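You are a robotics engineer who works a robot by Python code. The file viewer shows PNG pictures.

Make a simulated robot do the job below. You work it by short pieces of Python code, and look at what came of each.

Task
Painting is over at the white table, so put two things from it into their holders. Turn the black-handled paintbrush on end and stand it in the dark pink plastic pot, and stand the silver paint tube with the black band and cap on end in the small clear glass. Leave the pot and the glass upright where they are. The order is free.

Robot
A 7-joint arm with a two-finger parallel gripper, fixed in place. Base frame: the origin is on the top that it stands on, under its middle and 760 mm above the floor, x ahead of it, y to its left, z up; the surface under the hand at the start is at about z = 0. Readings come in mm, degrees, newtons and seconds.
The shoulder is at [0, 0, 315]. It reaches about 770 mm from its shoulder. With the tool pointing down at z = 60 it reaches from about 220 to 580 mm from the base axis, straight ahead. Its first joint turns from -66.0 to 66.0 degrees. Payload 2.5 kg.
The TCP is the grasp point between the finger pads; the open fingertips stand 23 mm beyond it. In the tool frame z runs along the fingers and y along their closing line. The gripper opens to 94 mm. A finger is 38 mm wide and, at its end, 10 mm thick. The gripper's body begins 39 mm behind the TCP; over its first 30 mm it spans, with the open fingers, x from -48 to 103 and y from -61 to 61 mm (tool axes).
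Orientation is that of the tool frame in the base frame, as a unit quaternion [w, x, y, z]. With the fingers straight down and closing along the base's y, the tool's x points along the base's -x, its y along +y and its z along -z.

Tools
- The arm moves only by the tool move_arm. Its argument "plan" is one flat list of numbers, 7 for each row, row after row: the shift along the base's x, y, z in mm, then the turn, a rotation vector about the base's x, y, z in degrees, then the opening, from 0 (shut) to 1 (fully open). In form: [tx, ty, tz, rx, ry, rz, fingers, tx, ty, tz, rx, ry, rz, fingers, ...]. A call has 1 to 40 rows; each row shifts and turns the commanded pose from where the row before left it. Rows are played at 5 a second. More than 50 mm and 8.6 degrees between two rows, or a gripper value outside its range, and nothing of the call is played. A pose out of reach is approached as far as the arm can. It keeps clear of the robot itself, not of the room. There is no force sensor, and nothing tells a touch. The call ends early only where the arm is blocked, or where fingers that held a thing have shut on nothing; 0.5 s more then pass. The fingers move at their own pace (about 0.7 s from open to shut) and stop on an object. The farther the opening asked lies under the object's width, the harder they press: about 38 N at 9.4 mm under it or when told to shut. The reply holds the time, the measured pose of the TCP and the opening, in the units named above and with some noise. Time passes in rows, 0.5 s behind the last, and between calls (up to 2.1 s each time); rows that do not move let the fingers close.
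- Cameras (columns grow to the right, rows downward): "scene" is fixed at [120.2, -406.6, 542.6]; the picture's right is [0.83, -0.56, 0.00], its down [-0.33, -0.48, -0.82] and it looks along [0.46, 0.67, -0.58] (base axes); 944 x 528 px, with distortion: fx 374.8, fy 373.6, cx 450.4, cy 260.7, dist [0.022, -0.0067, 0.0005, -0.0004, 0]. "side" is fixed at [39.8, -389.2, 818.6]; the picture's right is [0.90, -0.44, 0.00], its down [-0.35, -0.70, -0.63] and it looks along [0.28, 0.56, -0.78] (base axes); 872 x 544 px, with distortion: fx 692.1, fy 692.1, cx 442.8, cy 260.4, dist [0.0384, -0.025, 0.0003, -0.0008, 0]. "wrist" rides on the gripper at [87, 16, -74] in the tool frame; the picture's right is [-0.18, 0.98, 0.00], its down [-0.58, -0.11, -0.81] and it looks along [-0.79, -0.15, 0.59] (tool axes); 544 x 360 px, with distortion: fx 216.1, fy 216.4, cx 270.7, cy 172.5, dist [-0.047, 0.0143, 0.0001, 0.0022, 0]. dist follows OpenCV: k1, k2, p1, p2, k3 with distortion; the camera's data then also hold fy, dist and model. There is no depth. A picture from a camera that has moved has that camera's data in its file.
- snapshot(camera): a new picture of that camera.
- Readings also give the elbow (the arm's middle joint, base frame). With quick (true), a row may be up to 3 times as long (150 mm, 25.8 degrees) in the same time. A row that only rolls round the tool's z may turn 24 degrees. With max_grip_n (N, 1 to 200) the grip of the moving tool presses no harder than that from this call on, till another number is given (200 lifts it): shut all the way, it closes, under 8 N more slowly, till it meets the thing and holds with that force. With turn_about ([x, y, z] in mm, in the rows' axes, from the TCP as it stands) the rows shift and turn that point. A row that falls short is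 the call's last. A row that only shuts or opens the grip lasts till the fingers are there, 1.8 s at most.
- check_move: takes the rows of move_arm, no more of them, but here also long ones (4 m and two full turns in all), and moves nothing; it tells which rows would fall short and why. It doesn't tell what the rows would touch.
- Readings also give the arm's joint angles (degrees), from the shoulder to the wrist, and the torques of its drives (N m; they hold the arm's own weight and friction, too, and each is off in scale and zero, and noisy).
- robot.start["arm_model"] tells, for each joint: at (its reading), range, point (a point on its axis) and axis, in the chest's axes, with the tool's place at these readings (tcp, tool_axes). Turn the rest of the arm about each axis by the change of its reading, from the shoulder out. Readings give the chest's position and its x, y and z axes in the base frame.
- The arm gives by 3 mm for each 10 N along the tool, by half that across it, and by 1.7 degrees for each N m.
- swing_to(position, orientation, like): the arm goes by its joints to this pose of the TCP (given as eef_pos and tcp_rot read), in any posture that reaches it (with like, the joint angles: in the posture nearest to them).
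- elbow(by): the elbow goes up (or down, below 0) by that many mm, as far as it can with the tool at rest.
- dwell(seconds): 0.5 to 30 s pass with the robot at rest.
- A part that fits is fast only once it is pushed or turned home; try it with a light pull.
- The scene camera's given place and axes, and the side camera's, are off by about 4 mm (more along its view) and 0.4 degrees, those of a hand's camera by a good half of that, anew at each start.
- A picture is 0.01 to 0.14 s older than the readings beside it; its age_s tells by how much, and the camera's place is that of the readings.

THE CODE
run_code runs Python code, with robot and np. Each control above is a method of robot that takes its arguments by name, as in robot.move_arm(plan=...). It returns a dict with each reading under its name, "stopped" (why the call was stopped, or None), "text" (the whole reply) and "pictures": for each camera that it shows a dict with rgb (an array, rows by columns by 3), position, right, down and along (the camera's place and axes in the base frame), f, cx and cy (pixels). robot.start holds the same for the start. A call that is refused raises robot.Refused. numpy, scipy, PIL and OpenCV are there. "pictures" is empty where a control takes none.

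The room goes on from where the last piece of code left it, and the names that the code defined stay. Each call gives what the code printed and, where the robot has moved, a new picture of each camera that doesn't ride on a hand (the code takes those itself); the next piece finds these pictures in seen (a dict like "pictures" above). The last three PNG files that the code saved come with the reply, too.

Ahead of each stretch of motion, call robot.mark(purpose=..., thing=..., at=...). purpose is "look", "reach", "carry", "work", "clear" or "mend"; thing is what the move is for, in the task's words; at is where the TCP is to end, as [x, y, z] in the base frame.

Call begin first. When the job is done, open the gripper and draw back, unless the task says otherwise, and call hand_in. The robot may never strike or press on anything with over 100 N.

Request:
begin()

```text
The code runs in /workdir/runs/start0.
clock: 0.0
eef_pos: [445.4, 107.5, 312.2]
tcp_rot: [-0.001, 0.001, 1.0, -0.001]
opening: 94.0
joint angles: [-13.4, 28.8, 0.1, 82.2, -0.1, 69.0, 13.5]
joint torques: [0.37, -9.12, -0.38, -5.15, 0.06, -0.08, -0.04]
elbow: [164.9, 40.5, 565.3]
chest position: [-0.6, -0.1, 314.5]
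chest axes: [[1.0, 0.0, 0.0], [0.0, 1.0, 0.0], [0.0, 0.0, 1.0]]
at 0 s; pictures: scene, side
```

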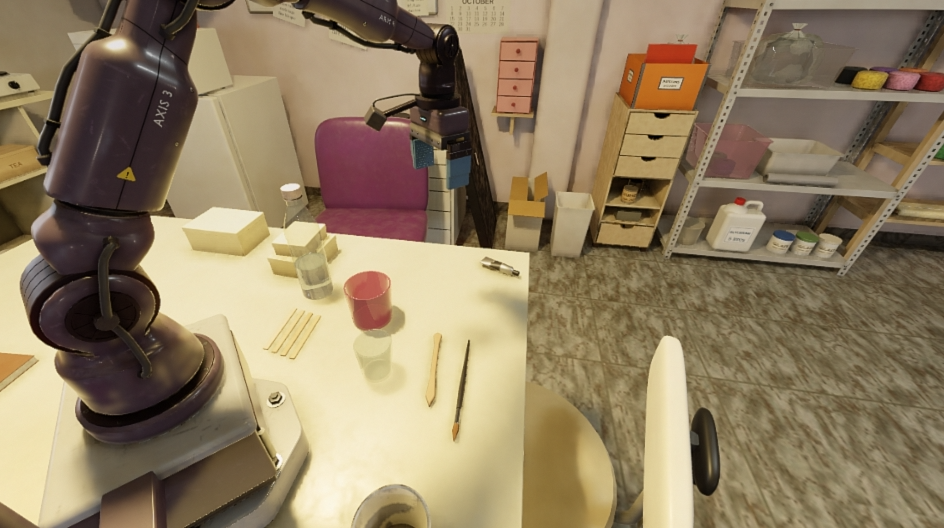

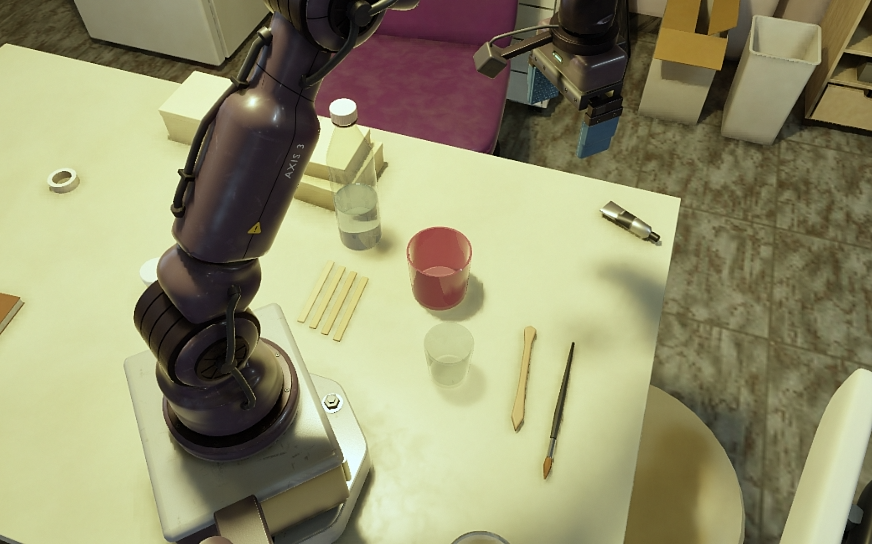

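```python
import cv2, json
from PIL import Image
s=robot.start
for k,v in s.items():
    if k!='pictures': print(k, v)
for k,v in s['pictures'].items():
    print(k,{a:b for a,b in v.items() if a!='rgb'})
w=robot.snapshot(camera='wrist')
print(w.keys())
print({a:b for a,b in w['pictures']['wrist'].items() if a!='rgb'})
W0=w['pictures']['wrist']
Image.fromarray(W0['rgb']).resize((1632,1080),Image.LANCZOS).save('w0.png')
```

```text
stopped None
text clock: 0.0
eef_pos: [445.4, 107.5, 312.2]
tcp_rot: [-0.001, 0.001, 1.0, -0.001]
opening: 94.0
joint angles: [-13.4, 28.8, 0.1, 82.2, -0.1, 69.0, 13.5]
joint torques: [0.37, -9.12, -0.38, -5.15, 0.06, -0.08, -0.04]
elbow: [164.9, 40.5, 565.3]
chest position: [-0.6, -0.1, 314.5]
chest axes: [[1.0, 0.0, 0.0], [0.0, 1.0, 0.0], [0.0, 0.0, 1.0]]
clock 0.0
eef_pos [445.4, 107.5, 312.2]
tcp_rot [-0.001, 0.001, 1.0, -0.001]
opening 94.0
joint angles [-13.4, 28.8, 0.1, 82.2, -0.1, 69.0, 13.5]
joint torques [0.37, -9.12, -0.38, -5.15, 0.06, -0.08, -0.04]
elbow [164.9, 40.5, 565.3]
chest position [-0.6, -0.1, 314.5]
chest axes [[1.0, 0.0, 0.0], [0.0, 1.0, 0.0], [0.0, 0.0, 1.0]]
arm_model {'at': [-13.4, 28.81, 0.13, 82.21, -0.07, 68.98, 13.54], 'range': [[-64.0, 64.0], [-84.0, 118.0], [-147.0, 147.0], [2.0, 147.0], [-164.0, 164.0], [-115.0, 115.0], [-172.0, 172.0]], 'point': [[0.0, 0.0, -115.0], [0.0, 0.0, 0.0], [42.2, 10.1, 78.9], [164.0, 39.1, 249.7], [260.6, 62.4, 240.8], [445.8, 106.9, 167.6], [445.8, 106.9, 103.6]], 'axis': [[0.0, 0.0, -1.0], [-0.2317, 0.9728, 0.0], [0.4689, 0.1117, 0.8762], [-0.2337, 0.9723, 0.0011], [0.9075, 0.2185, -0.3588], [-0.2341, 0.9722, -0.0001], [-0.0001, -0.0001, -1.0]], 'slides': [False, False, False, False, False, False, False], 'tcp': [445.7, 106.9, -3.4], 'tool_axes': [[-1.0, -0.0001, 0.0001], [-0.0001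, 1.0, -0.0001], [-0.0001, -0.0001, -1.0]]}
scene {'position': array([ 120.2, -406.6,  542.6]), 'right': array([ 0.8256, -0.5642,  0.    ]), 'down': array([-0.3262, -0.4773, -0.816 ]), 'along': array([ 0.4604,  0.6737, -0.5781]), 'f': 374.8, 'cx': 450.4, 'cy': 260.7, 'fy': 373.6, 'dist': array([ 0.022 , -0.0067,  0.0005, -0.0004,  0.    ]), 'model': 'radial', 'age_s': 0.033}
wrist {'position': array([359.5, 122.4, 386.5]), 'right': array([ 1.847e-01,  9.828e-01, -1.000e-04]), 'down': array([ 0.5814, -0.1092,  0.8063]), 'along': array([ 0.7924, -0.149 , -0.5914]), 'f': 216.1, 'cx': 270.7, 'cy': 172.5, 'fy': 216.4, 'dist': array([-0.047 ,  0.0143,  0.0001,  0.0022,  0.    ]), 'model': 'radial', 'age_s': 0.031}
side {'position': array([  39.8, -389.2,  818.6]), 'right': array([ 0.8965, -0.4431,  0.    ]), 'down': array([-0.3452, -0.6983, -0.627 ]), 'along': array([ 0.2778,  0.5621, -0.779 ]), 'f': 692.1, 'cx': 442.8, 'cy': 260.4, 'fy': 692.1, 'dist': array([ 0.0384, -0.025 ,  0.0003, -0.0008,  0.    ]), 'model': 'radial', 'age_s': 0.035}
dict_keys(['stopped', 'text', 'taken', 'pictures'])
{'position': array([359.5, 122.4, 386.5]), 'right': array([ 1.847e-01,  9.828e-01, -1.000e-04]), 'down': array([ 0.5814, -0.1092,  0.8063]), 'along': array([ 0.7924, -0.149 , -0.5914]), 'f': 216.1, 'cx': 270.7, 'cy': 172.5, 'fy': 216.4, 'dist': array([-0.047 ,  0.0143,  0.0001,  0.0022,  0.    ]), 'model': 'radial', 'age_s': 0.031}
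at 0 s; pictures: w0.png
```

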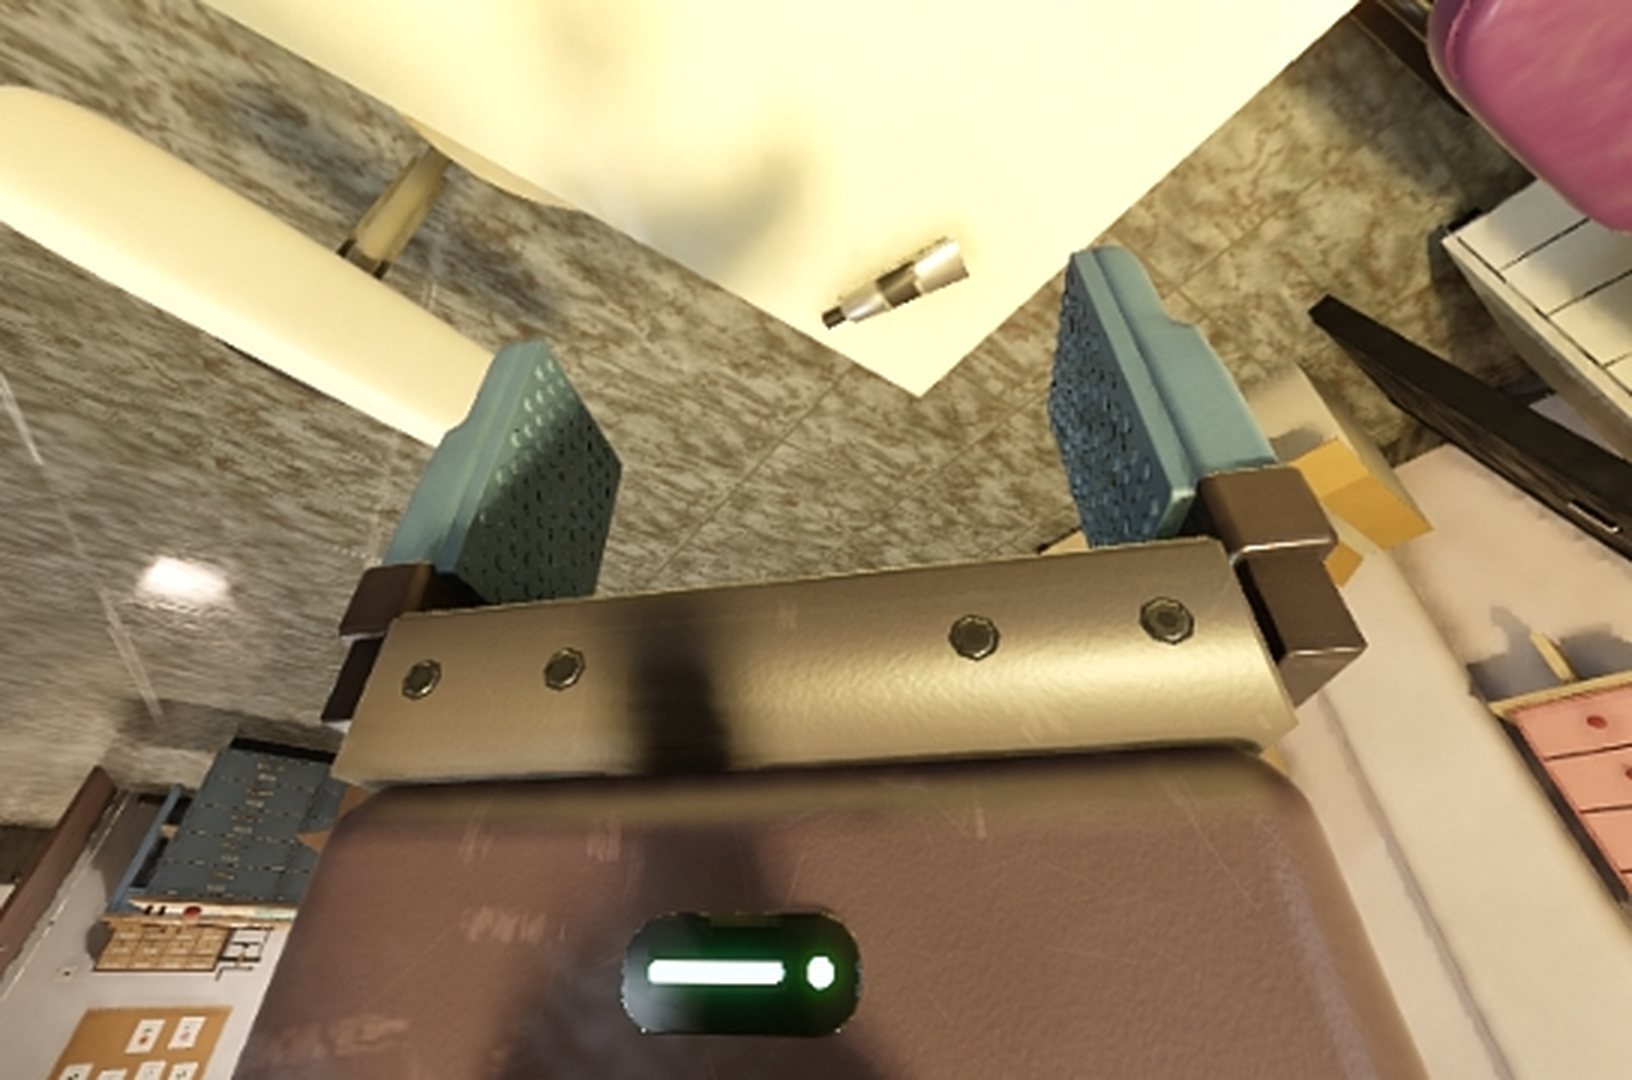

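```python
def avg(cam,n=6):
    ps=[robot.snapshot(camera=cam)['pictures'][cam] for i in range(n)]
    p=dict(ps[-1]); p['rgb']=np.mean([q['rgb'].astype(float) for q in ps],0).round().astype(np.uint8)
    for k in ['position','right','down','along']: p[k]=np.mean([q[k] for q in ps],0)
    return p
def K(p): return np.array([[p['f'],0,p['cx']],[0,p['fy'],p['cy']],[0,0,1.]])
def Rc(p): return np.array([p['right'],p['down'],p['along']])
def ray(p,uv):
    q=cv2.undistortPoints(np.array([[uv]],float),K(p),np.array(p['dist'],float))[0,0]
    d=Rc(p).T@np.array([q[0],q[1],1]); return np.array(p['position'],float),d/np.linalg.norm(d)
def onz(p,uv,z=0):
    o,d=ray(p,uv); return o+d*(z-o[2])/d[2]
def proj(p,P):
    P=np.atleast_2d(np.array(P,float)); Q=(P-p['position'])@Rc(p).T
    return cv2.projectPoints(Q,np.zeros(3),np.zeros(3),K(p),np.array(p['dist'],float))[0][:,0]
def tri(*obs):
    A=np.zeros((3,3));b=np.zeros(3);rs=[]
    for p,uv in obs:
        o,d=ray(p,uv);M=np.eye(3)-np.outer(d,d);A+=M;b+=M@o;rs.append((M,o))
    X=np.linalg.solve(A,b); return X,[round(float(np.linalg.norm(M@(X-o))),1) for M,o in rs]
def crop(p,box,s,name,pts=None,lines=None,grid=10,gain=None):
    x0,y0,x1,y1=box
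    im=cv2.resize(p['rgb'][y0:y1,x0:x1],None,fx=s,fy=s,interpolation=cv2.INTER_CUBIC)
    if gain: im=np.clip((im.astype(float)-gain[0])*255/(gain[1]-gain[0]),0,255).astype(np.uint8)
    im=np.ascontiguousarray(im)
    f=lambda u,v:(int(round((u-x0+.5)*s-.5)),int(round((v-y0+.5)*s-.5)))
    if grid:
        for u in range((x0//grid+1)*grid,x1,grid):
            a=f(u,y0)[0];cv2.line(im,(a,0),(a,8),(0,0,255),1);cv2.putText(im,str(u),(a-12,20),0,.38,(0,0,255),1)
        for v in range((y0//grid+1)*grid,y1,grid):
            a=f(x0,v)[1];cv2.line(im,(0,a),(8,a),(0,0,255),1);cv2.putText(im,str(v),(10,a+4),0,.38,(0,0,255),1)
        for u in range((x0//grid+1)*grid,x1,grid):
            for v in range((y0//grid+1)*grid,y1,grid): cv2.circle(im,f(u,v),1,(0,0,255),-1)
    if pts is not None:
        for u,v in pts: cv2.circle(im,f(u,v),2,(0,200,0),-1)
    if lines is not None:
        for L in lines: cv2.polylines(im,[np.array([f(u,v) for u,v in L])],False,(0,160,255),1,cv2.LINE_AA)
    Image.fromarray(im).save(name)
np.set_printoptions(precision=2,suppress=True)
S0=avg('side');C0=avg('scene');W0=avg('wrist')
crop(S0,(385,210,505,400),6,'a.png')
crop(C0,(325,255,425,395),8,'b.png')
crop(S0,(500,315,600,490),6,'c.png')
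```

```text
at 0 s; pictures: a.png, b.png, c.png
```

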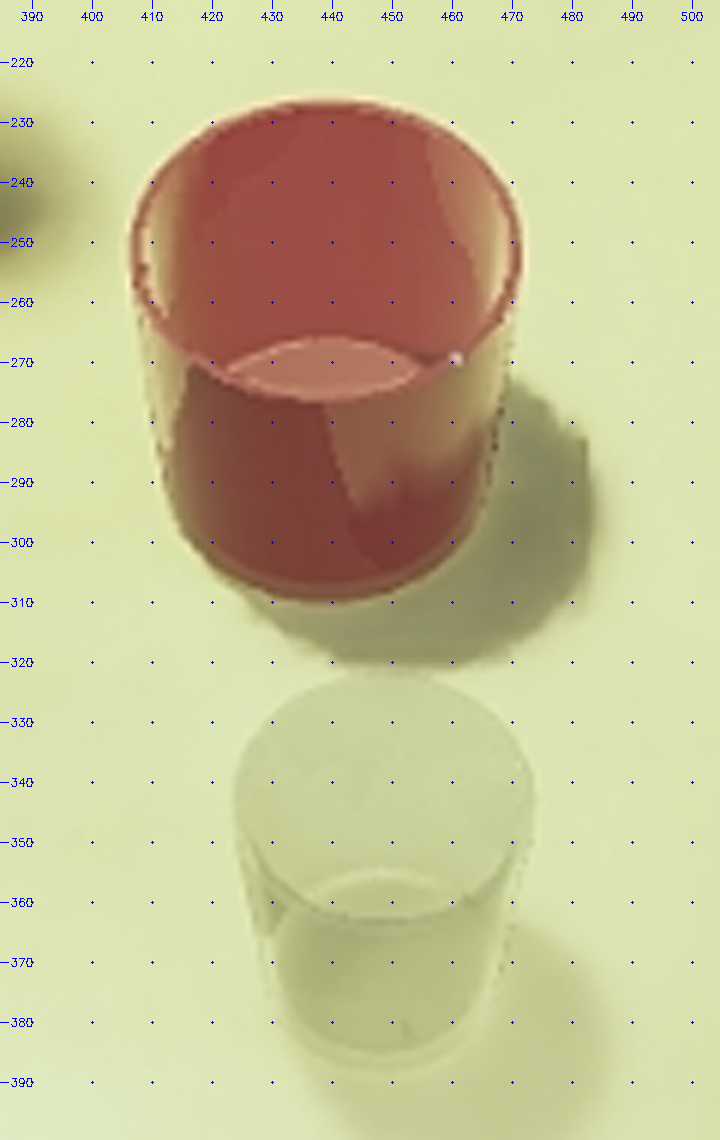

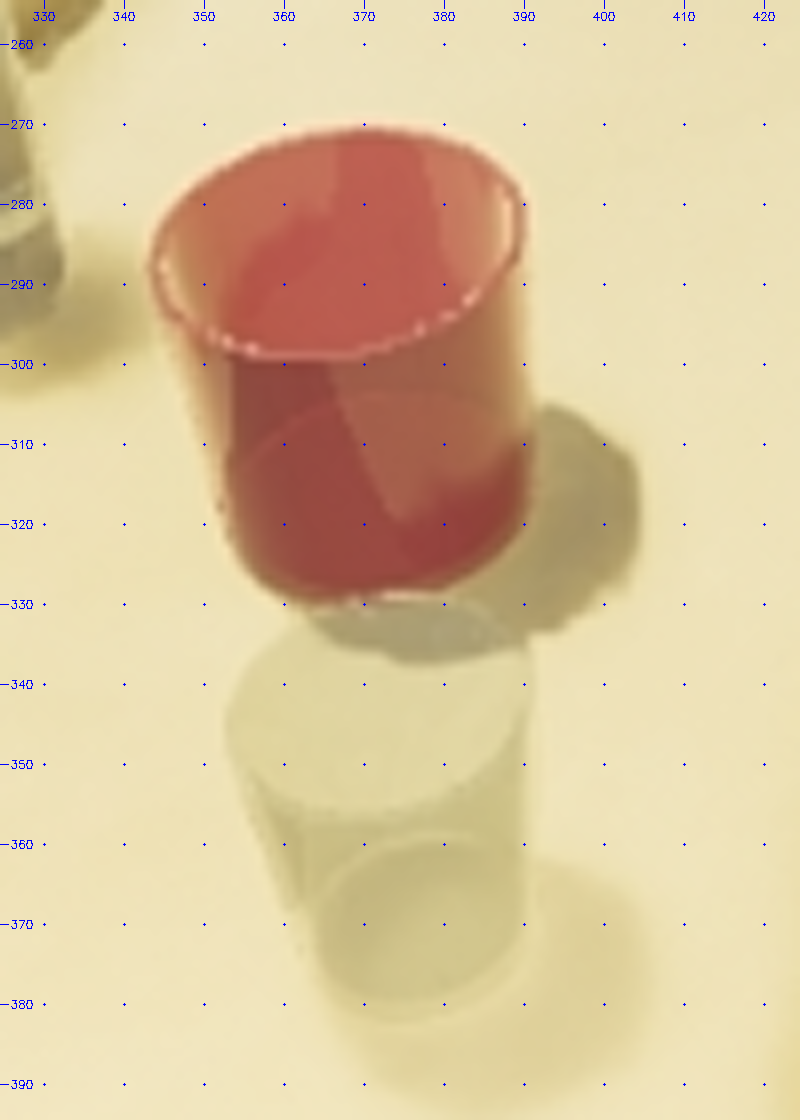

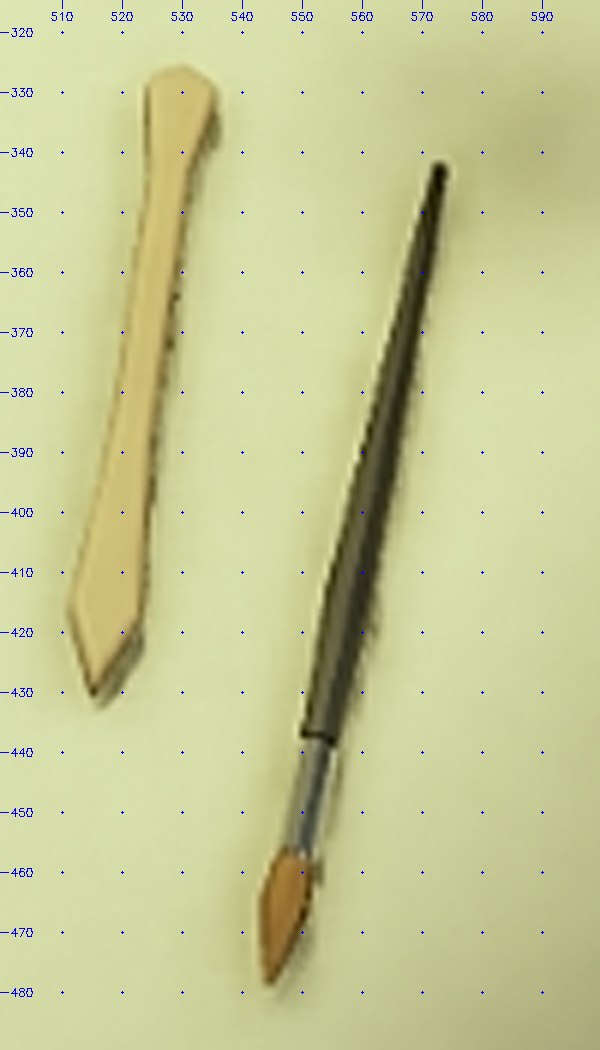

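```python
crop(S0,(590,185,690,260),10,'a.png')
crop(C0,(470,240,540,290),14,'b.png')
crop(W0,(260,65,340,140),12,'c.png')
```

```text
at 0 s; pictures: a.png, b.png, c.png
```

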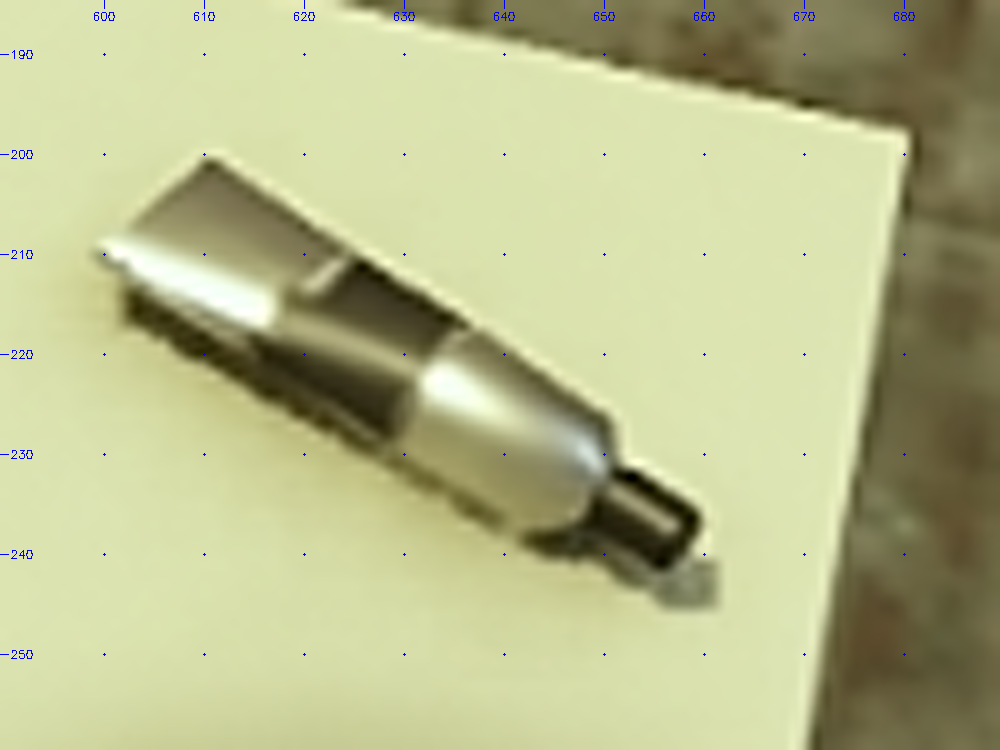

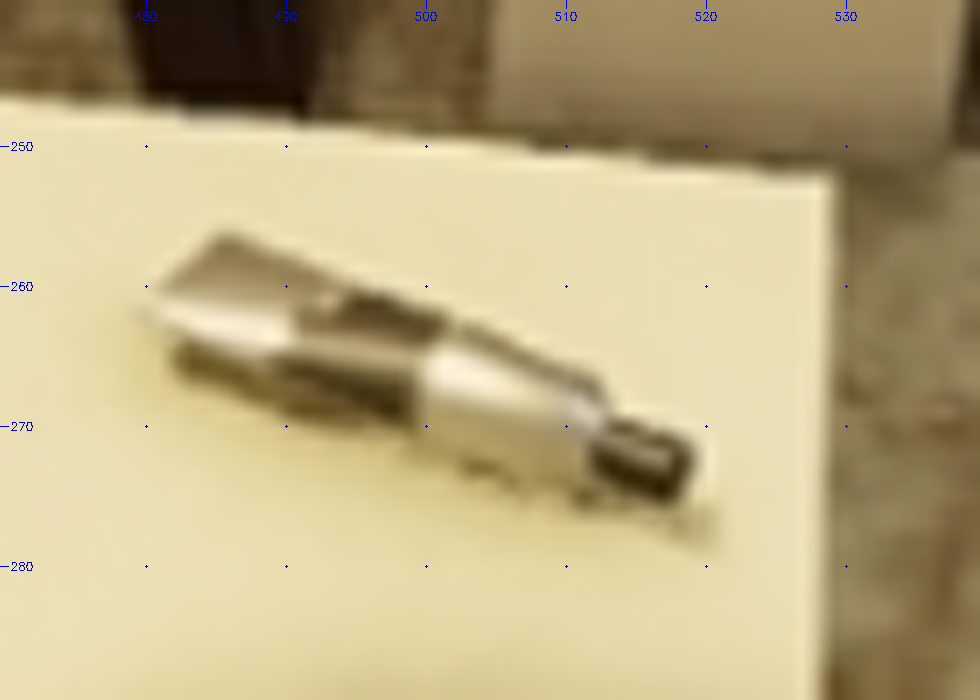

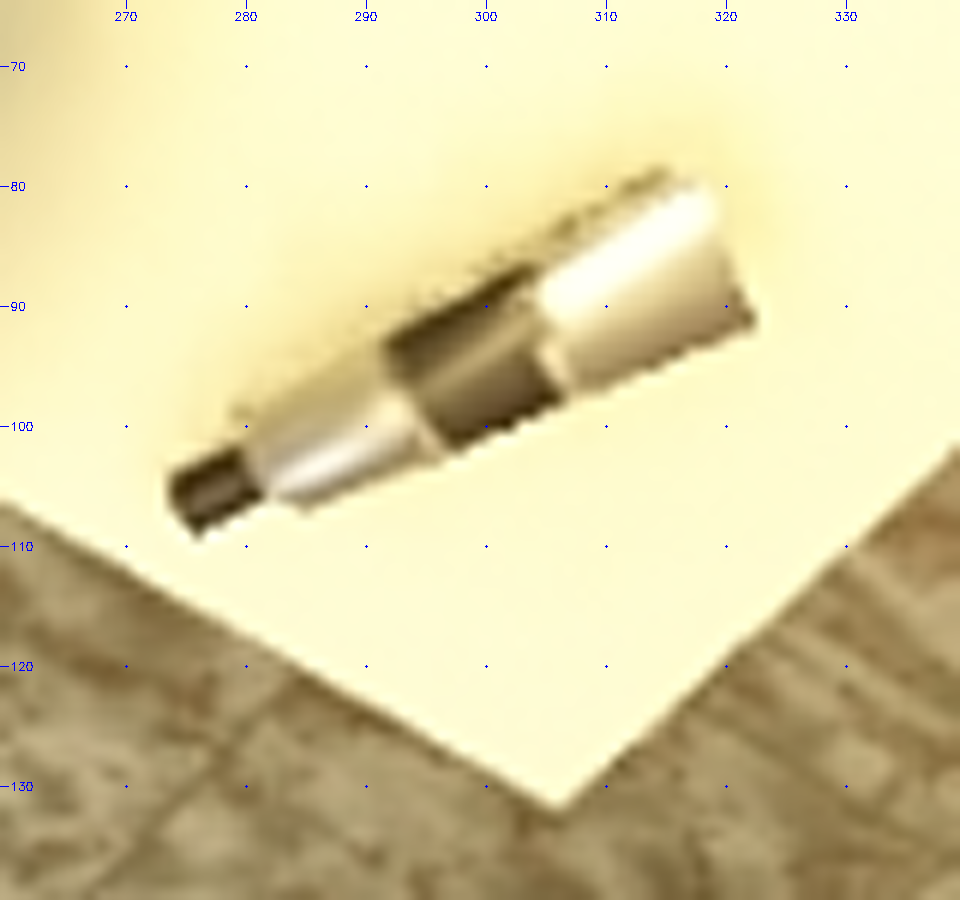

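```python
crop(C0,(410,325,490,450),8,'a.png')
crop(C0,(230,170,560,528),3,'b.png',grid=50)
crop(S0,(260,80,720,544),2,'c.png',grid=50)
```

```text
at 0 s; pictures: a.png, b.png, c.png
```

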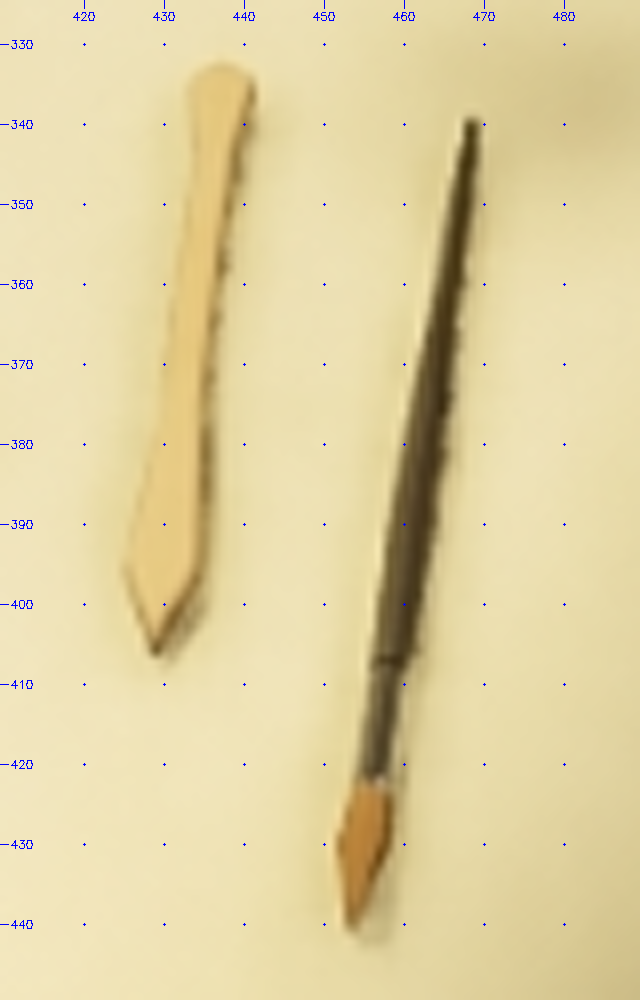

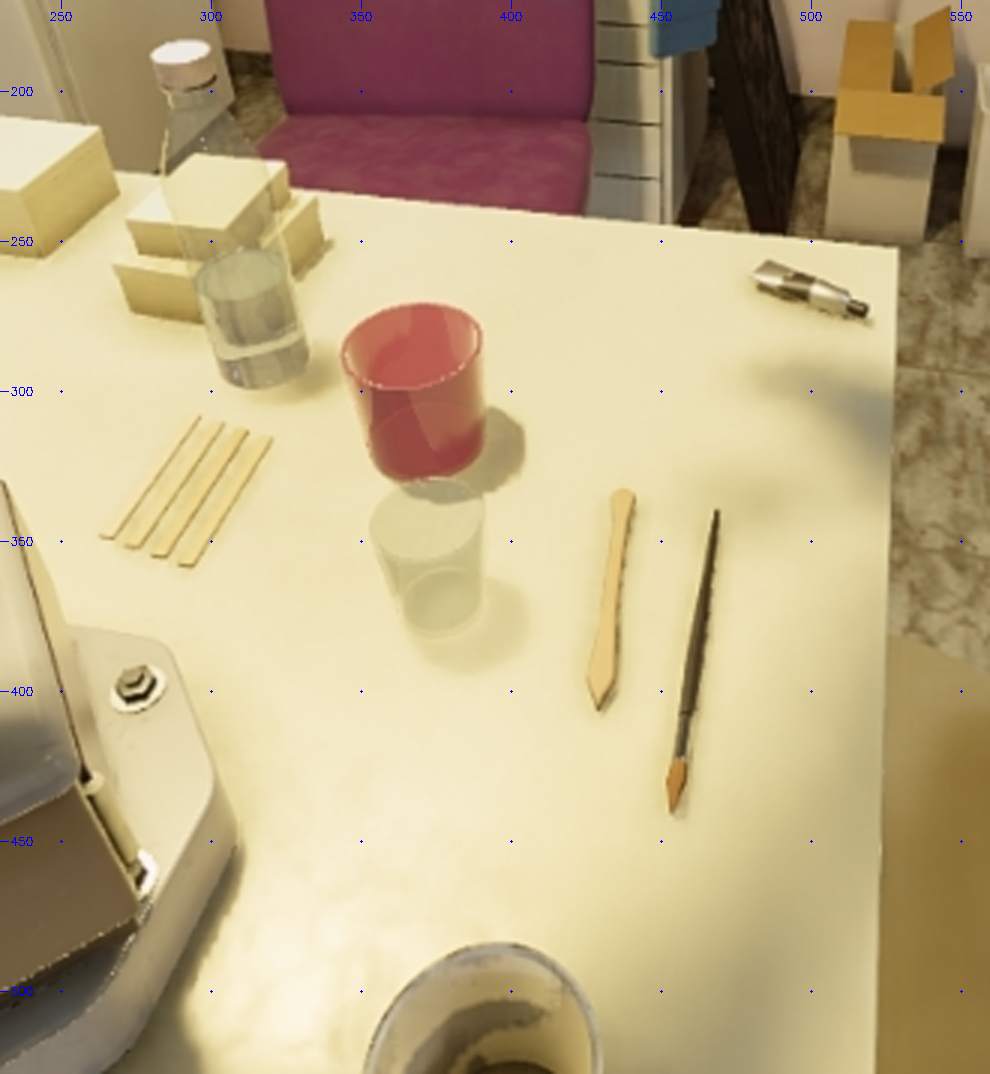

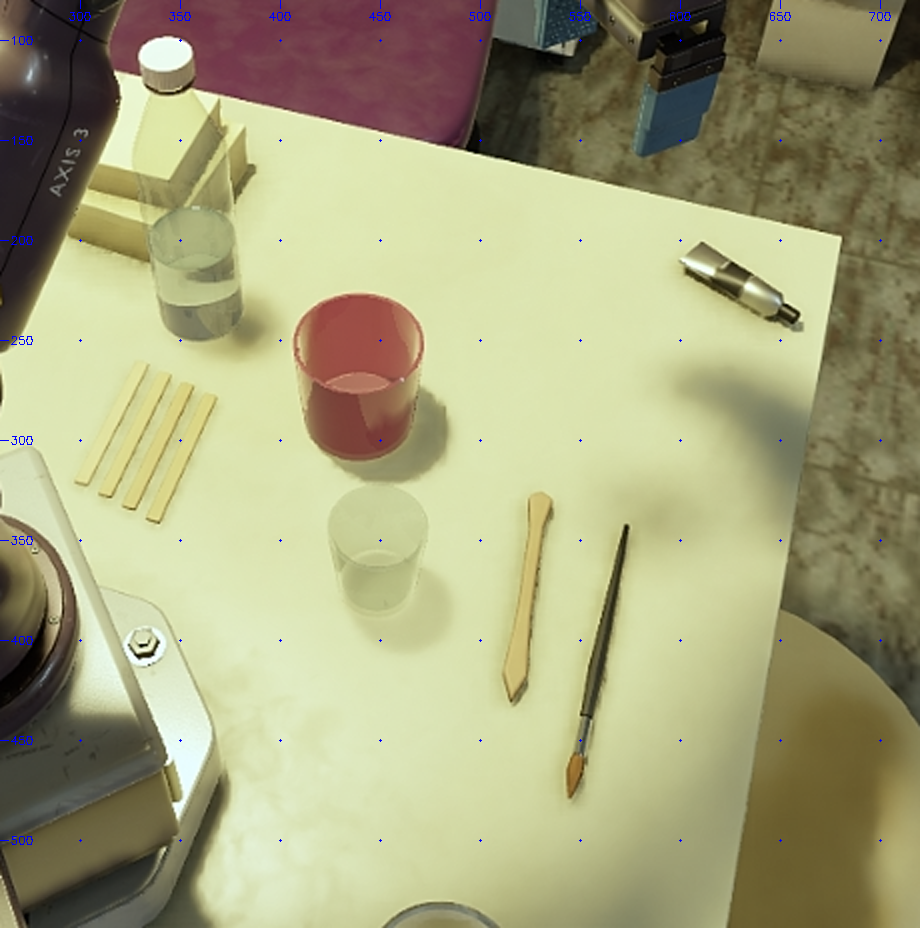

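```python
pts={
'corner':dict(S=(680.8,197.8),C=(529.2,252.1),W=(305.8,132.2),z=0),
'cap_end':dict(S=(657.6,238.6),C=(518,273.4),W=(274.6,106.8),z=10),
'crimp_far':dict(S=(610.5,200.2),C=(485.8,256),W=(322.7,91.6),z=10),
'crimp_near':dict(S=(599,209.7),C=(479.5,261.7),W=(317,78.8),z=10),
'b_end':dict(S=(573,341.7),C=(468.5,339.2),z=4),
'b_tip':dict(S=(544.4,479),C=(453.3,440.7),z=4),
'b_fer':dict(S=(552.8,437.8),C=(458,407.3),z=7),
'tool_tip':dict(S=(515.3,430.7),C=(429,406.3),z=3),
'tool_end':dict(S=(530,325.6),C=(437.5,332.3),z=3),
'bottlecap':dict(S=(343,107),C=(290,187.5),z=200),
'bolt':dict(S=(331.5,400),C=(275,396.7),z=20),
}
cams=dict(S=S0,C=C0,W=W0)
for n,d in pts.items():
    obs=[(cams[k],d[k]) for k in 'SCW' if k in d]
    print(n,tri(*obs),[onz(p,uv,d['z'])[:2] for p,uv in obs])
from scipy.optimize import least_squares
def circ(c,r,n=90):
    t=np.linspace(0,2*np.pi,n);return np.c_[c[0]+r*np.cos(t),c[1]+r*np.sin(t),np.full(n,c[2])]
def fitc(p,uvs,z):
    P=np.array([onz(p,uv,z)[:2] for uv in uvs])
    r=least_squares(lambda x:np.linalg.norm(P-x[:2],axis=1)-x[2],[*P.mean(0),30]);return r.x,np.abs(r.fun).max()
potS=[(439,226.2),(406.3,251),(471.8,251),(439,276.8),(420,230.7),(460,231.5),(415,268.5),(462,269.7)]
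potC=[(370,270.4),(343.3,288),(390.3,282),(363,299.6),(350,277.3),(383,273),(381,294.7),(350,296.8)]
glS=[(449,321.8),(423.6,342),(474,342),(449,363.7),(430,328.5),(466,327.5),(431,357.5),(466,358)]
glC=[(375,328.5),(352.6,345),(391.3,339),(369,356.7),(360,334.3),(386,331.5),(384,351.5),(357,353)]
for z in (50,60,70,80,90,100):
    print(z,'pot',fitc(S0,potS,z),fitc(C0,potC,z),'\n   gl',fitc(S0,glS,z),fitc(C0,glC,z))
print('potbase',fitc(S0,[(439,310.2),(420,304),(460,302),(412.3,290),(466.3,290)],0),fitc(C0,[(368,330.5),(356,326),(352.7,319),(385,325),(391,316)],0))
print('glbase',fitc(S0,[(448,388.3),(435,384),(461,383.5),(428.5,372),(468,372)],0),fitc(C0,[(375,382.3),(366,379.5),(362.5,372),(385,378.5),(390.3,369)],0))
```

```text
corner (array([732.16, 139.12,   5.16]), [3.8, 4.3, 4.1]) [array([737.89, 146.96]), array([742.4 , 142.63]), array([731.43, 138.67])]
cap_end (array([637.14,  79.09,  16.03]), [3.5, 3.9, 3.2]) [array([642.7 ,  86.73]), array([646.07,  82.02]), array([637.6 ,  78.29])]
crimp_far (array([619.65, 176.95,  16.19]), [3.9, 4.5, 3.7]) [array([625.27, 186.16]), array([629.02, 180.95]), array([619.41, 177.1 ])]
crimp_near (array([590.67, 166.41,  17.1 ]), [4.6, 5.3, 4.2]) [array([596.88, 176.96]), array([600.8 , 170.37]), array([590.08, 166.6 ])]
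b_end (array([435.55,  -4.54,  -8.45]), [2.1, 2.1]) [array([427.49,  -9.89]), array([430.56, -13.93])]
b_tip (array([ 299.61, -150.24,  -21.46]), [1.3, 1.3]) [array([ 290.46, -157.49]), array([ 292.77, -161.74])]
b_fer (array([ 335.43, -111.49,  -13.86]), [1.6, 1.6]) [array([ 326.45, -118.32]), array([ 328.93, -122.6 ])]
tool_tip (array([299.07, -79.54, -19.99]), [1.4, 1.4]) [array([290.55, -88.08]), array([293.16, -92.77])]
tool_end (array([396.08,  46.17,  -9.9 ]), [2.1, 2.1]) [array([388.41,  39.6 ]), array([391.78,  35.57])]
bottlecap (array([242.51, 311.02, 243.99]), [0.6, 0.6]) [array([257.37, 364.44]), array([261.24, 417.14])]
bolt (array([96.15, 38.06, 33.97]), [0.3, 0.3]) [array([96.85, 45.52]), array([95.79, 50.45])]
50 pot (array([317.21, 183.92,  47.4 ]), np.float64(0.3605256669035555)) (array([320.97, 194.95,  47.92]), np.float64(0.6811137145748418)) 
   gl (array([260.28,  39.48,  32.35]), np.float64(0.5459658839105366)) (array([262.23,  41.55,  32.24]), np.float64(1.279635305478898))
60 pot (array([313.6 , 176.47,  46.78]), np.float64(0.3558349867736368)) (array([316.89, 182.74,  46.94]), np.float64(0.6672868012089168)) 
   gl (array([257.41,  33.91,  31.93]), np.float64(0.5388625037188284)) (array([259.34,  32.46,  31.59]), np.float64(1.2536581397902289))
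70 pot (array([309.99, 169.01,  46.17]), np.float64(0.35114430694411425)) (array([312.81, 170.53,  45.97]), np.float64(0.6534598885464646)) 
   gl (array([254.54,  28.33,  31.51]), np.float64(0.5317591180758114)) (array([256.46,  23.36,  30.93]), np.float64(1.227680969957806))
80 pot (array([306.38, 161.55,  45.55]), np.float64(0.34645362674794455)) (array([308.74, 158.32,  45.  ]), np.float64(0.6396329757641084)) 
   gl (array([251.67,  22.75,  31.09]), np.float64(0.5246557397404494)) (array([253.58,  14.26,  30.28]), np.float64(1.201703805866405))
90 pot (array([302.77, 154.1 ,  44.93]), np.float64(0.34176294679145514)) (array([304.66, 146.11,  44.03]), np.float64(0.6258060640408658)) 
   gl (array([248.8 ,  17.17,  30.67]), np.float64(0.5175523601206073)) (array([250.69,   5.16,  29.63]), np.float64(1.1757266332730332))
100 pot (array([299.17, 146.64,  44.32]), np.float64(0.3370722668792041)) (array([300.59, 133.89,  43.05]), np.float64(0.6119791508914716)) 
   gl (array([245.93,  11.6 ,  30.25]), np.float64(0.5104489781976014)) (array([247.81,  -3.93,  28.97]), np.float64(1.1497494718616075))
potbase (array([303.95, 157.3 ,  39.79]), np.float64(0.293573650814416)) (array([305.73, 151.5 ,  38.8 ]), np.float64(0.4255451215919521))
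glbase (array([253.91,  28.06,  26.59]), np.float64(0.5200645981959475)) (array([254.57,  21.24,  24.15]), np.float64(0.25833096017194634))
at 0 s; pictures: none, as the robot has not moved
```

```python
from scipy.spatial.transform import Rotation as Rot, Slerp
def q2R(q): return Rot.from_quat([q[1],q[2],q[3],q[0]]).as_matrix()
P0=np.array(s['eef_pos']);R0=q2R(s['tcp_rot'])
def fingerlines(P,R,w):
    L=[]
    for sg in (1,-1):
        a,b=sg*w/2,sg*(w/2+10)
        L.append(np.array([[19,a,23],[19,b,23],[-19,b,23],[-19,a,23],[19,a,23],[19,a,-23],[-19,a,-23],[-19,a,23]])@R.T+P)
    return L
crop(S0,(465,0,645,170),6,'a.png',lines=[proj(S0,l) for l in fingerlines(P0,R0,94)])
crop(C0,(355,80,485,200),8,'b.png',lines=[proj(C0,l) for l in fingerlines(P0,R0,94)])
crop(W0,(100,60,460,260),4,'c.png',lines=[proj(W0,l) for l in fingerlines(P0,R0,94)],grid=20)
for uv in [(400,131),(680.8,197.8),(624,543)]: print(onz(S0,uv))
print('mug',tri((S0,(480,531)),(C0,(395,484))))
```

```text
[394.63 501.     0.  ]
[737.89 146.96   0.  ]
[ 333.82 -259.36    0.  ]
mug (array([ 185.7 , -188.31,   51.25]), [2.2, 2.2])
at 0 s; pictures: a.png, b.png, c.png
```

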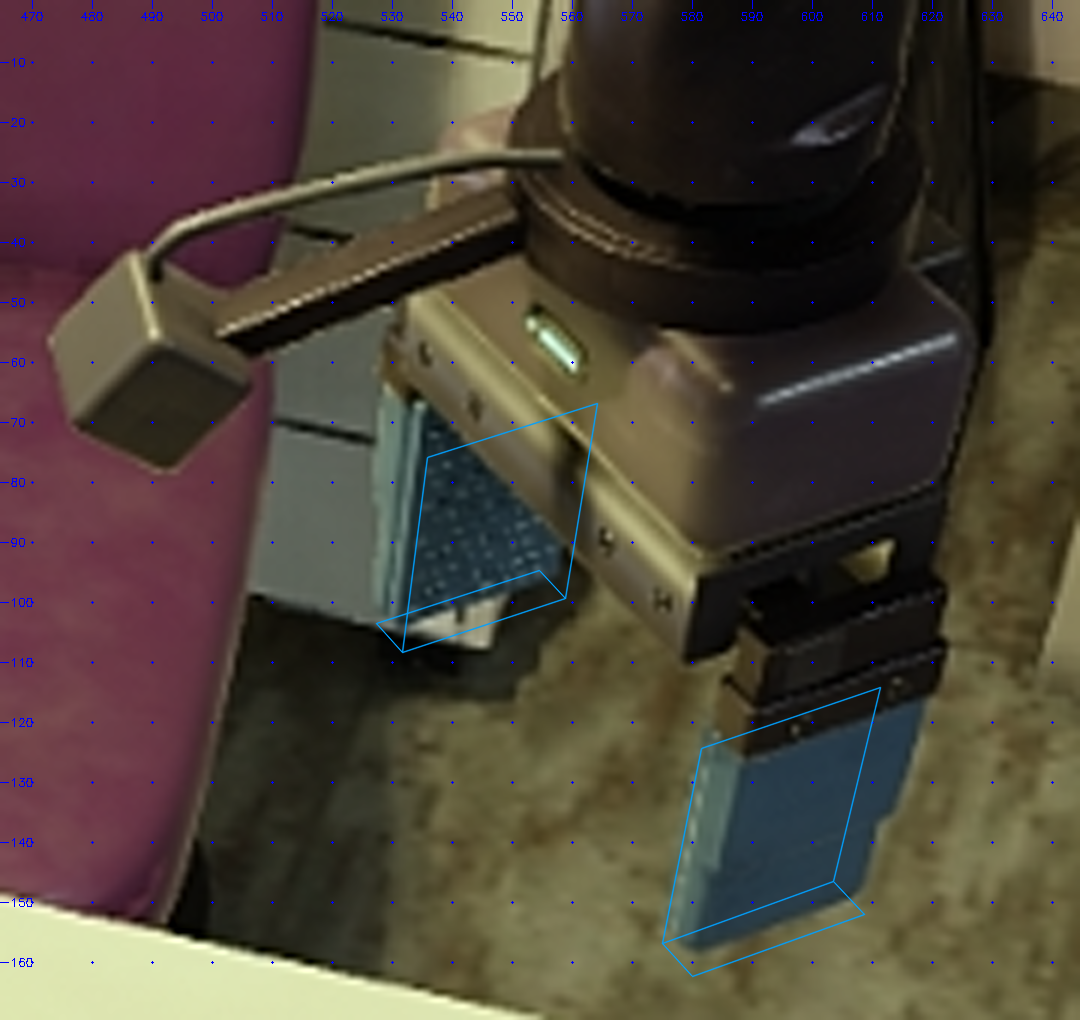

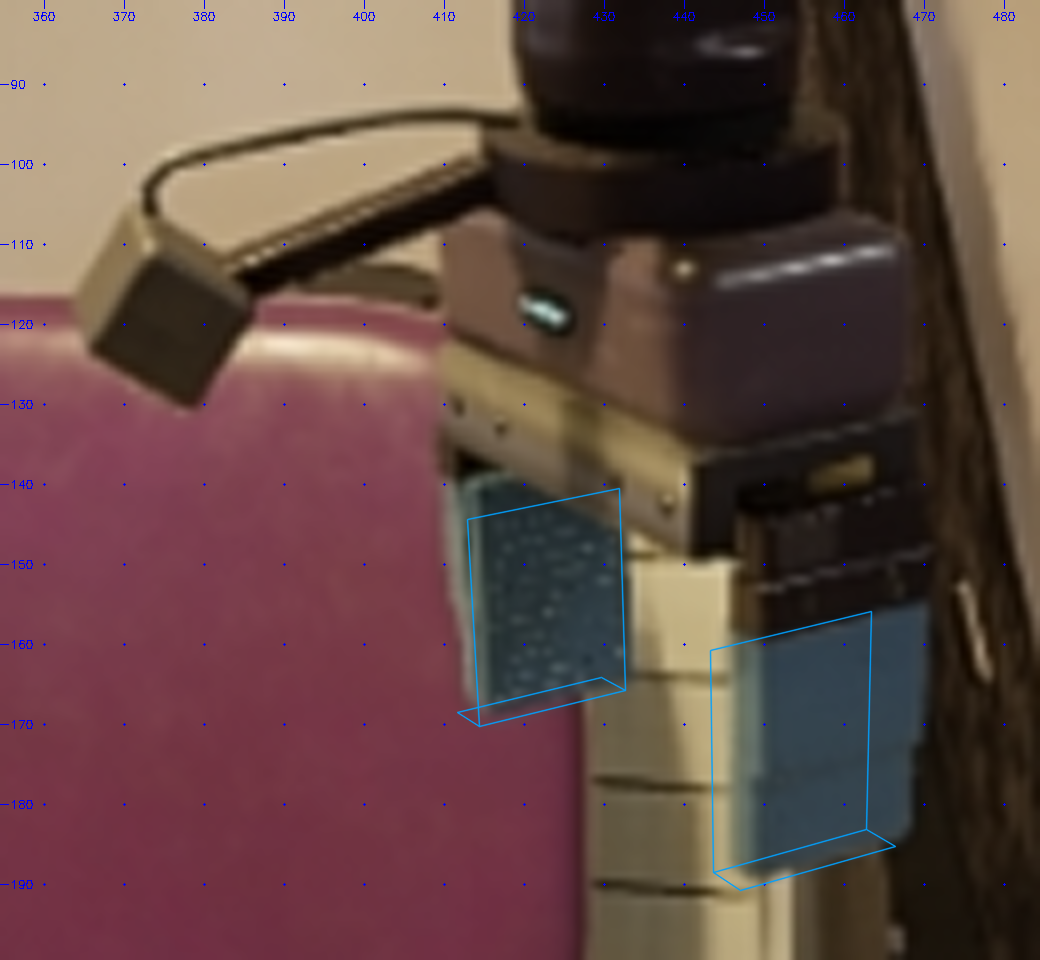

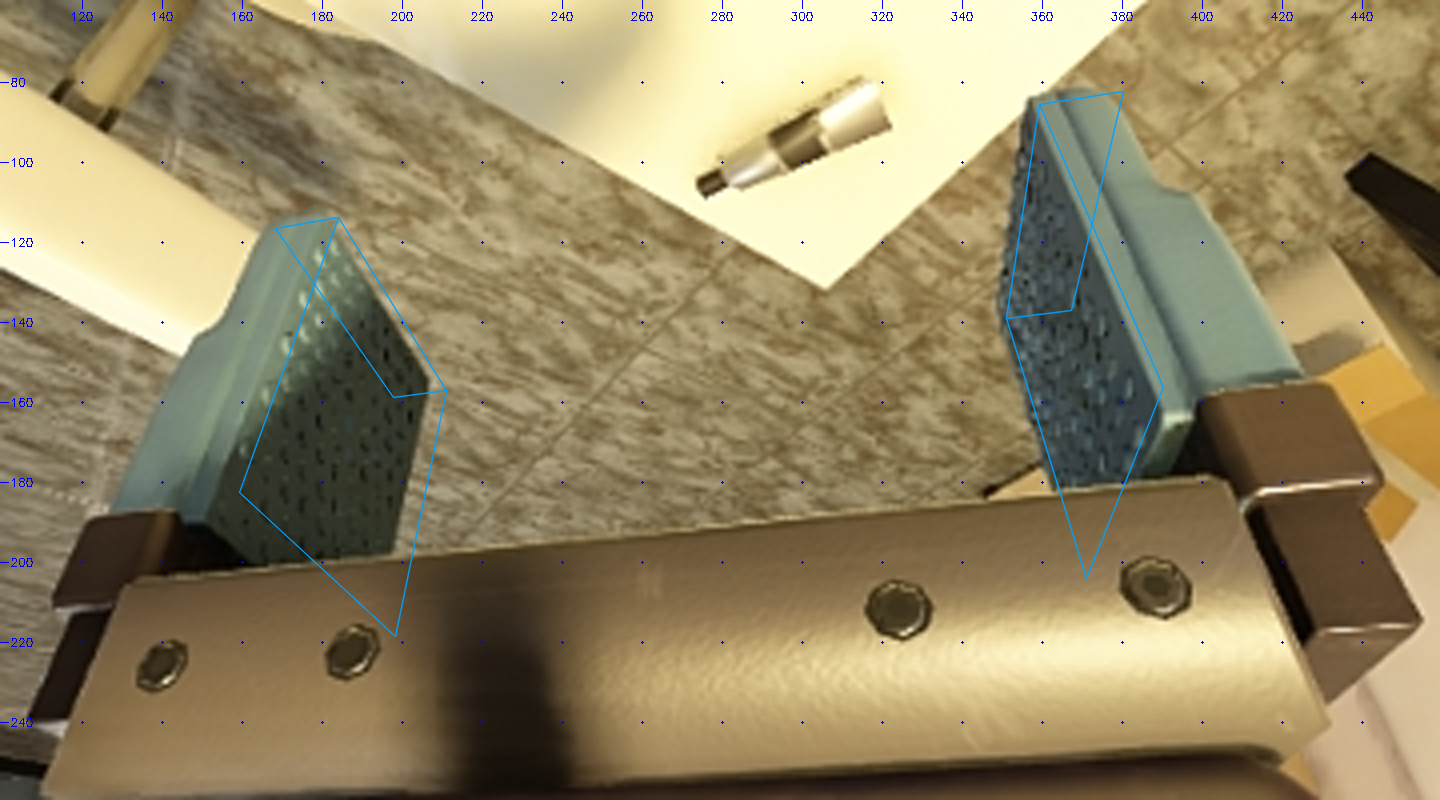

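```python
CORR={'S':np.zeros(6),'C':np.zeros(6),'W':np.zeros(6)}
def cor(p,k,c=None):
    c=CORR[k] if c is None else c
    R=Rc(p);q=dict(p);q['position']=p['position']+R.T@c[:3]
    R2=Rot.from_rotvec(np.radians(c[3:])).as_matrix()@R
    q['right'],q['down'],q['along']=R2;return q
known=[]  # (cam key, pic, world pt, uv, sigma)
T=lambda v:P0+R0@np.array(v,float)
for v,uv in [((19,-57,23),(580,158.3)),((-19,-57,23),(608.5,148.3)),((19,47,23),(531.3,104.3)),((-19,47,23),(558.5,94.5))]: known.append(('S',S0,T(v),uv,.9))
for v,uv in [((19,-57,23),(449,189)),((-19,-57,23),(468.3,183.8)),((19,47,23),(415.3,168.6)),((-19,47,23),(433.6,164.2))]: known.append(('C',C0,T(v),uv,.8))
for v,uv in [((19,47,23),(357,83.7)),((-19,47,23),(349,137)),((19,-47,23),(181.5,113.3)),((-19,-47,23),(207.3,155.5))]: known.append(('W',W0,T(v),uv,1.2))
feat={}
for n,d in pts.items():
    feat[n]=dict(obs=[(k,cams[k],d[k],.6) for k in 'SCW' if k in d],z=d['z'],sz={'corner':.5,'bottlecap':100,'bolt':30}.get(n,2))
feat['b_fer']['z']=5;feat['b_end']['z']=3
def BA(verbose=True):
    names=list(feat)
    x0=np.r_[CORR['S'],CORR['C'],CORR['W'],np.concatenate([onz(feat[n]['obs'][0][1],feat[n]['obs'][0][2],feat[n]['z']) for n in names])]
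    def res(x):
        c=dict(S=x[:6],C=x[6:12],W=x[12:18]);r=[]
        for k in 'SCW':
            sg=np.array([3,3,5,.3,.3,.3])*(0.6 if k=='W' else 1);r+=list(c[k]/sg)
        for k,p,X,uv,sg in known: r+=list((proj(cor(p,k,c[k]),X)[0]-uv)/sg)
        for i,n in enumerate(names):
            X=x[18+3*i:21+3*i];f=feat[n];r.append((X[2]-f['z'])/f['sz'])
            for k,p,uv,sg in f['obs']: r+=list((proj(cor(p,k,c[k]),X)[0]-uv)/sg)
        return np.array(r)
    o=least_squares(res,x0);x=o.x;sd=np.sqrt(np.diag(np.linalg.inv(o.jac.T@o.jac)))
    CORR.update(S=x[:6],C=x[6:12],W=x[12:18])
    X={n:x[18+3*i:21+3*i] for i,n in enumerate(names)}
    if verbose:
        print(CORR,'chi2',2*o.cost,len(o.fun)-len(x),'max',np.abs(o.fun).max())
        for i,n in enumerate(names): print(n,X[n],sd[18+3*i:21+3*i])
    return X
X=BA()
Sx,Cx,Wx=cor(S0,'S'),cor(C0,'C'),cor(W0,'W')
for z in (65,70,75,80,85,90):
    print(z,'pot',fitc(Sx,potS,z)[0],fitc(Cx,potC,z)[0],' gl',fitc(Sx,glS,z)[0],fitc(Cx,glC,z)[0])
potbS=[(439,310.2),(420,304),(460,302),(412.3,290),(466.3,290)];potbC=[(368,330.5),(356,326),(352.7,319),(385,325),(391,316)]
glbS=[(448,388.3),(435,384),(461,383.5),(428.5,372),(468,372)];glbC=[(375,382.3),(366,379.5),(362.5,372),(385,378.5),(390.3,369)]
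print(fitc(Sx,potbS,0),fitc(Cx,potbC,0),fitc(Sx,glbS,0),fitc(Cx,glbC,0))
def rv(Ra,Rb): return np.degrees(Rot.from_matrix(Rb@Ra.T).as_rotvec())
def unit(v): v=np.array(v,float);return v/np.linalg.norm(v)
def frame(x,z):
    z=unit(z);x=unit(x-np.dot(x,z)*z);return np.c_[x,np.cross(z,x),z]
crimp=(X['crimp_far']+X['crimp_near'])/2;cap=X['cap_end']
ut=unit((cap-crimp)*[1,1,0]);nt=np.array([-ut[1],ut[0],0]);print(ut,nt,np.linalg.norm(cap-crimp))
for phi in (10,13,16,19,22):
    f=np.radians(phi);R=frame(ut,nt*np.sin(f)-np.array([0,0,1])*np.cos(f))
    G=cap-ut*13;G[2]=11;P=G-R[:,2]*18.5
    r=robot.check_move(plan=[*(P+[0,0,60]-P0),*rv(R0,R),.4,0,0,-60,0,0,0,.4])
    print(phi,P,np.linalg.norm(P-171*R[:,2]-[0,0,315]),r['text'])
```

```text
{'S': array([-1.01,  0.38,  1.43,  0.29, -0.12,  0.04]), 'C': array([-0.36,  1.15,  1.02,  0.13,  0.23, -0.14]), 'W': array([ 1.41,  0.59,  0.63,  0.07, -0.06, -0.07])} chi2 12.843368529730409 54 max 1.0335769454430497
corner [733.63 140.22  -0.02] [1.58 1.32 0.49]
cap_end [638.96  80.24  10.15] [1.61 1.23 1.49]
crimp_far [621.55 178.97   9.87] [1.64 1.38 1.59]
crimp_near [592.62 168.77  10.34] [1.52 1.3  1.56]
b_end [425.58 -14.73   3.27] [1.58 1.71 1.91]
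b_tip [ 288.82 -161.87    4.03] [1.57 1.79 1.93]
b_fer [ 325.32 -122.2     5.22] [1.55 1.74 1.92]
tool_tip [289.   -92.88   2.87] [1.49 1.79 1.91]
tool_end [386.28  33.95   3.23] [1.49 1.81 1.9 ]
bottlecap [237.83 296.25 248.97] [1.61 4.39 3.07]
bolt [93.87 24.64 48.89] [1.54 3.43 4.84]
65 pot [309.67 166.08  46.1 ] [310.34 174.94  46.2 ]  gl [254.3   25.8   31.52] [253.99  26.96  31.11]
70 pot [307.88 162.4   45.79] [308.34 168.84  45.72]  gl [252.87  23.05  31.31] [252.59  22.41  30.79]
75 pot [306.08 158.71  45.48] [306.34 162.73  45.23]  gl [251.44  20.3   31.1 ] [251.18  17.86  30.46]
80 pot [304.28 155.03  45.18] [304.34 156.63  44.75]  gl [250.01  17.55  30.89] [249.77  13.31  30.13]
85 pot [302.48 151.35  44.87] [302.34 150.53  44.26]  gl [248.58  14.79  30.68] [248.37   8.76  29.81]
90 pot [300.68 147.66  44.57] [300.34 144.42  43.78]  gl [247.15  12.04  30.47] [246.96   4.21  29.48]
(array([302.04, 150.85,  39.59]), np.float64(0.2933222769013284)) (array([301.21, 150.34,  38.69]), np.float64(0.4537582425493767)) (array([252.33,  22.65,  26.48]), np.float64(0.5200903406794346)) (array([250.49,  20.6 ,  24.08]), np.float64(0.2793564315126851))
[ 0.32 -0.95  0.  ] [0.95 0.32 0.  ] 98.90586770825033
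10 [631.73  91.52  29.22] 620.362055309581 would fall short: row 1, 2 (row 1: the arm is stretched; short by 14.0 mm and 5.0 degrees; no clear posture reaches the last pose from here; it does with the tool turned by [10.0, -28.0, 0.0] degrees about the base axes)
13 [630.83  91.21  29.03] 611.3820144665151 would fall short: row 2 (row 2: the arm is stretched; short by 54.0 mm and 0.0 degrees; no clear posture reaches the last pose from here; it does with the tool turned by [10.0, -28.0, 0.0] degrees about the base axes)
16 [629.94  90.91  28.78] 602.6457914657337 every row is in reach
19 [629.07  90.61  28.49] 594.188603980039 every row is in reach
22 [628.21  90.32  28.15] 586.0462032070977 every row is in reach
at 0 s; pictures: scene, side
```

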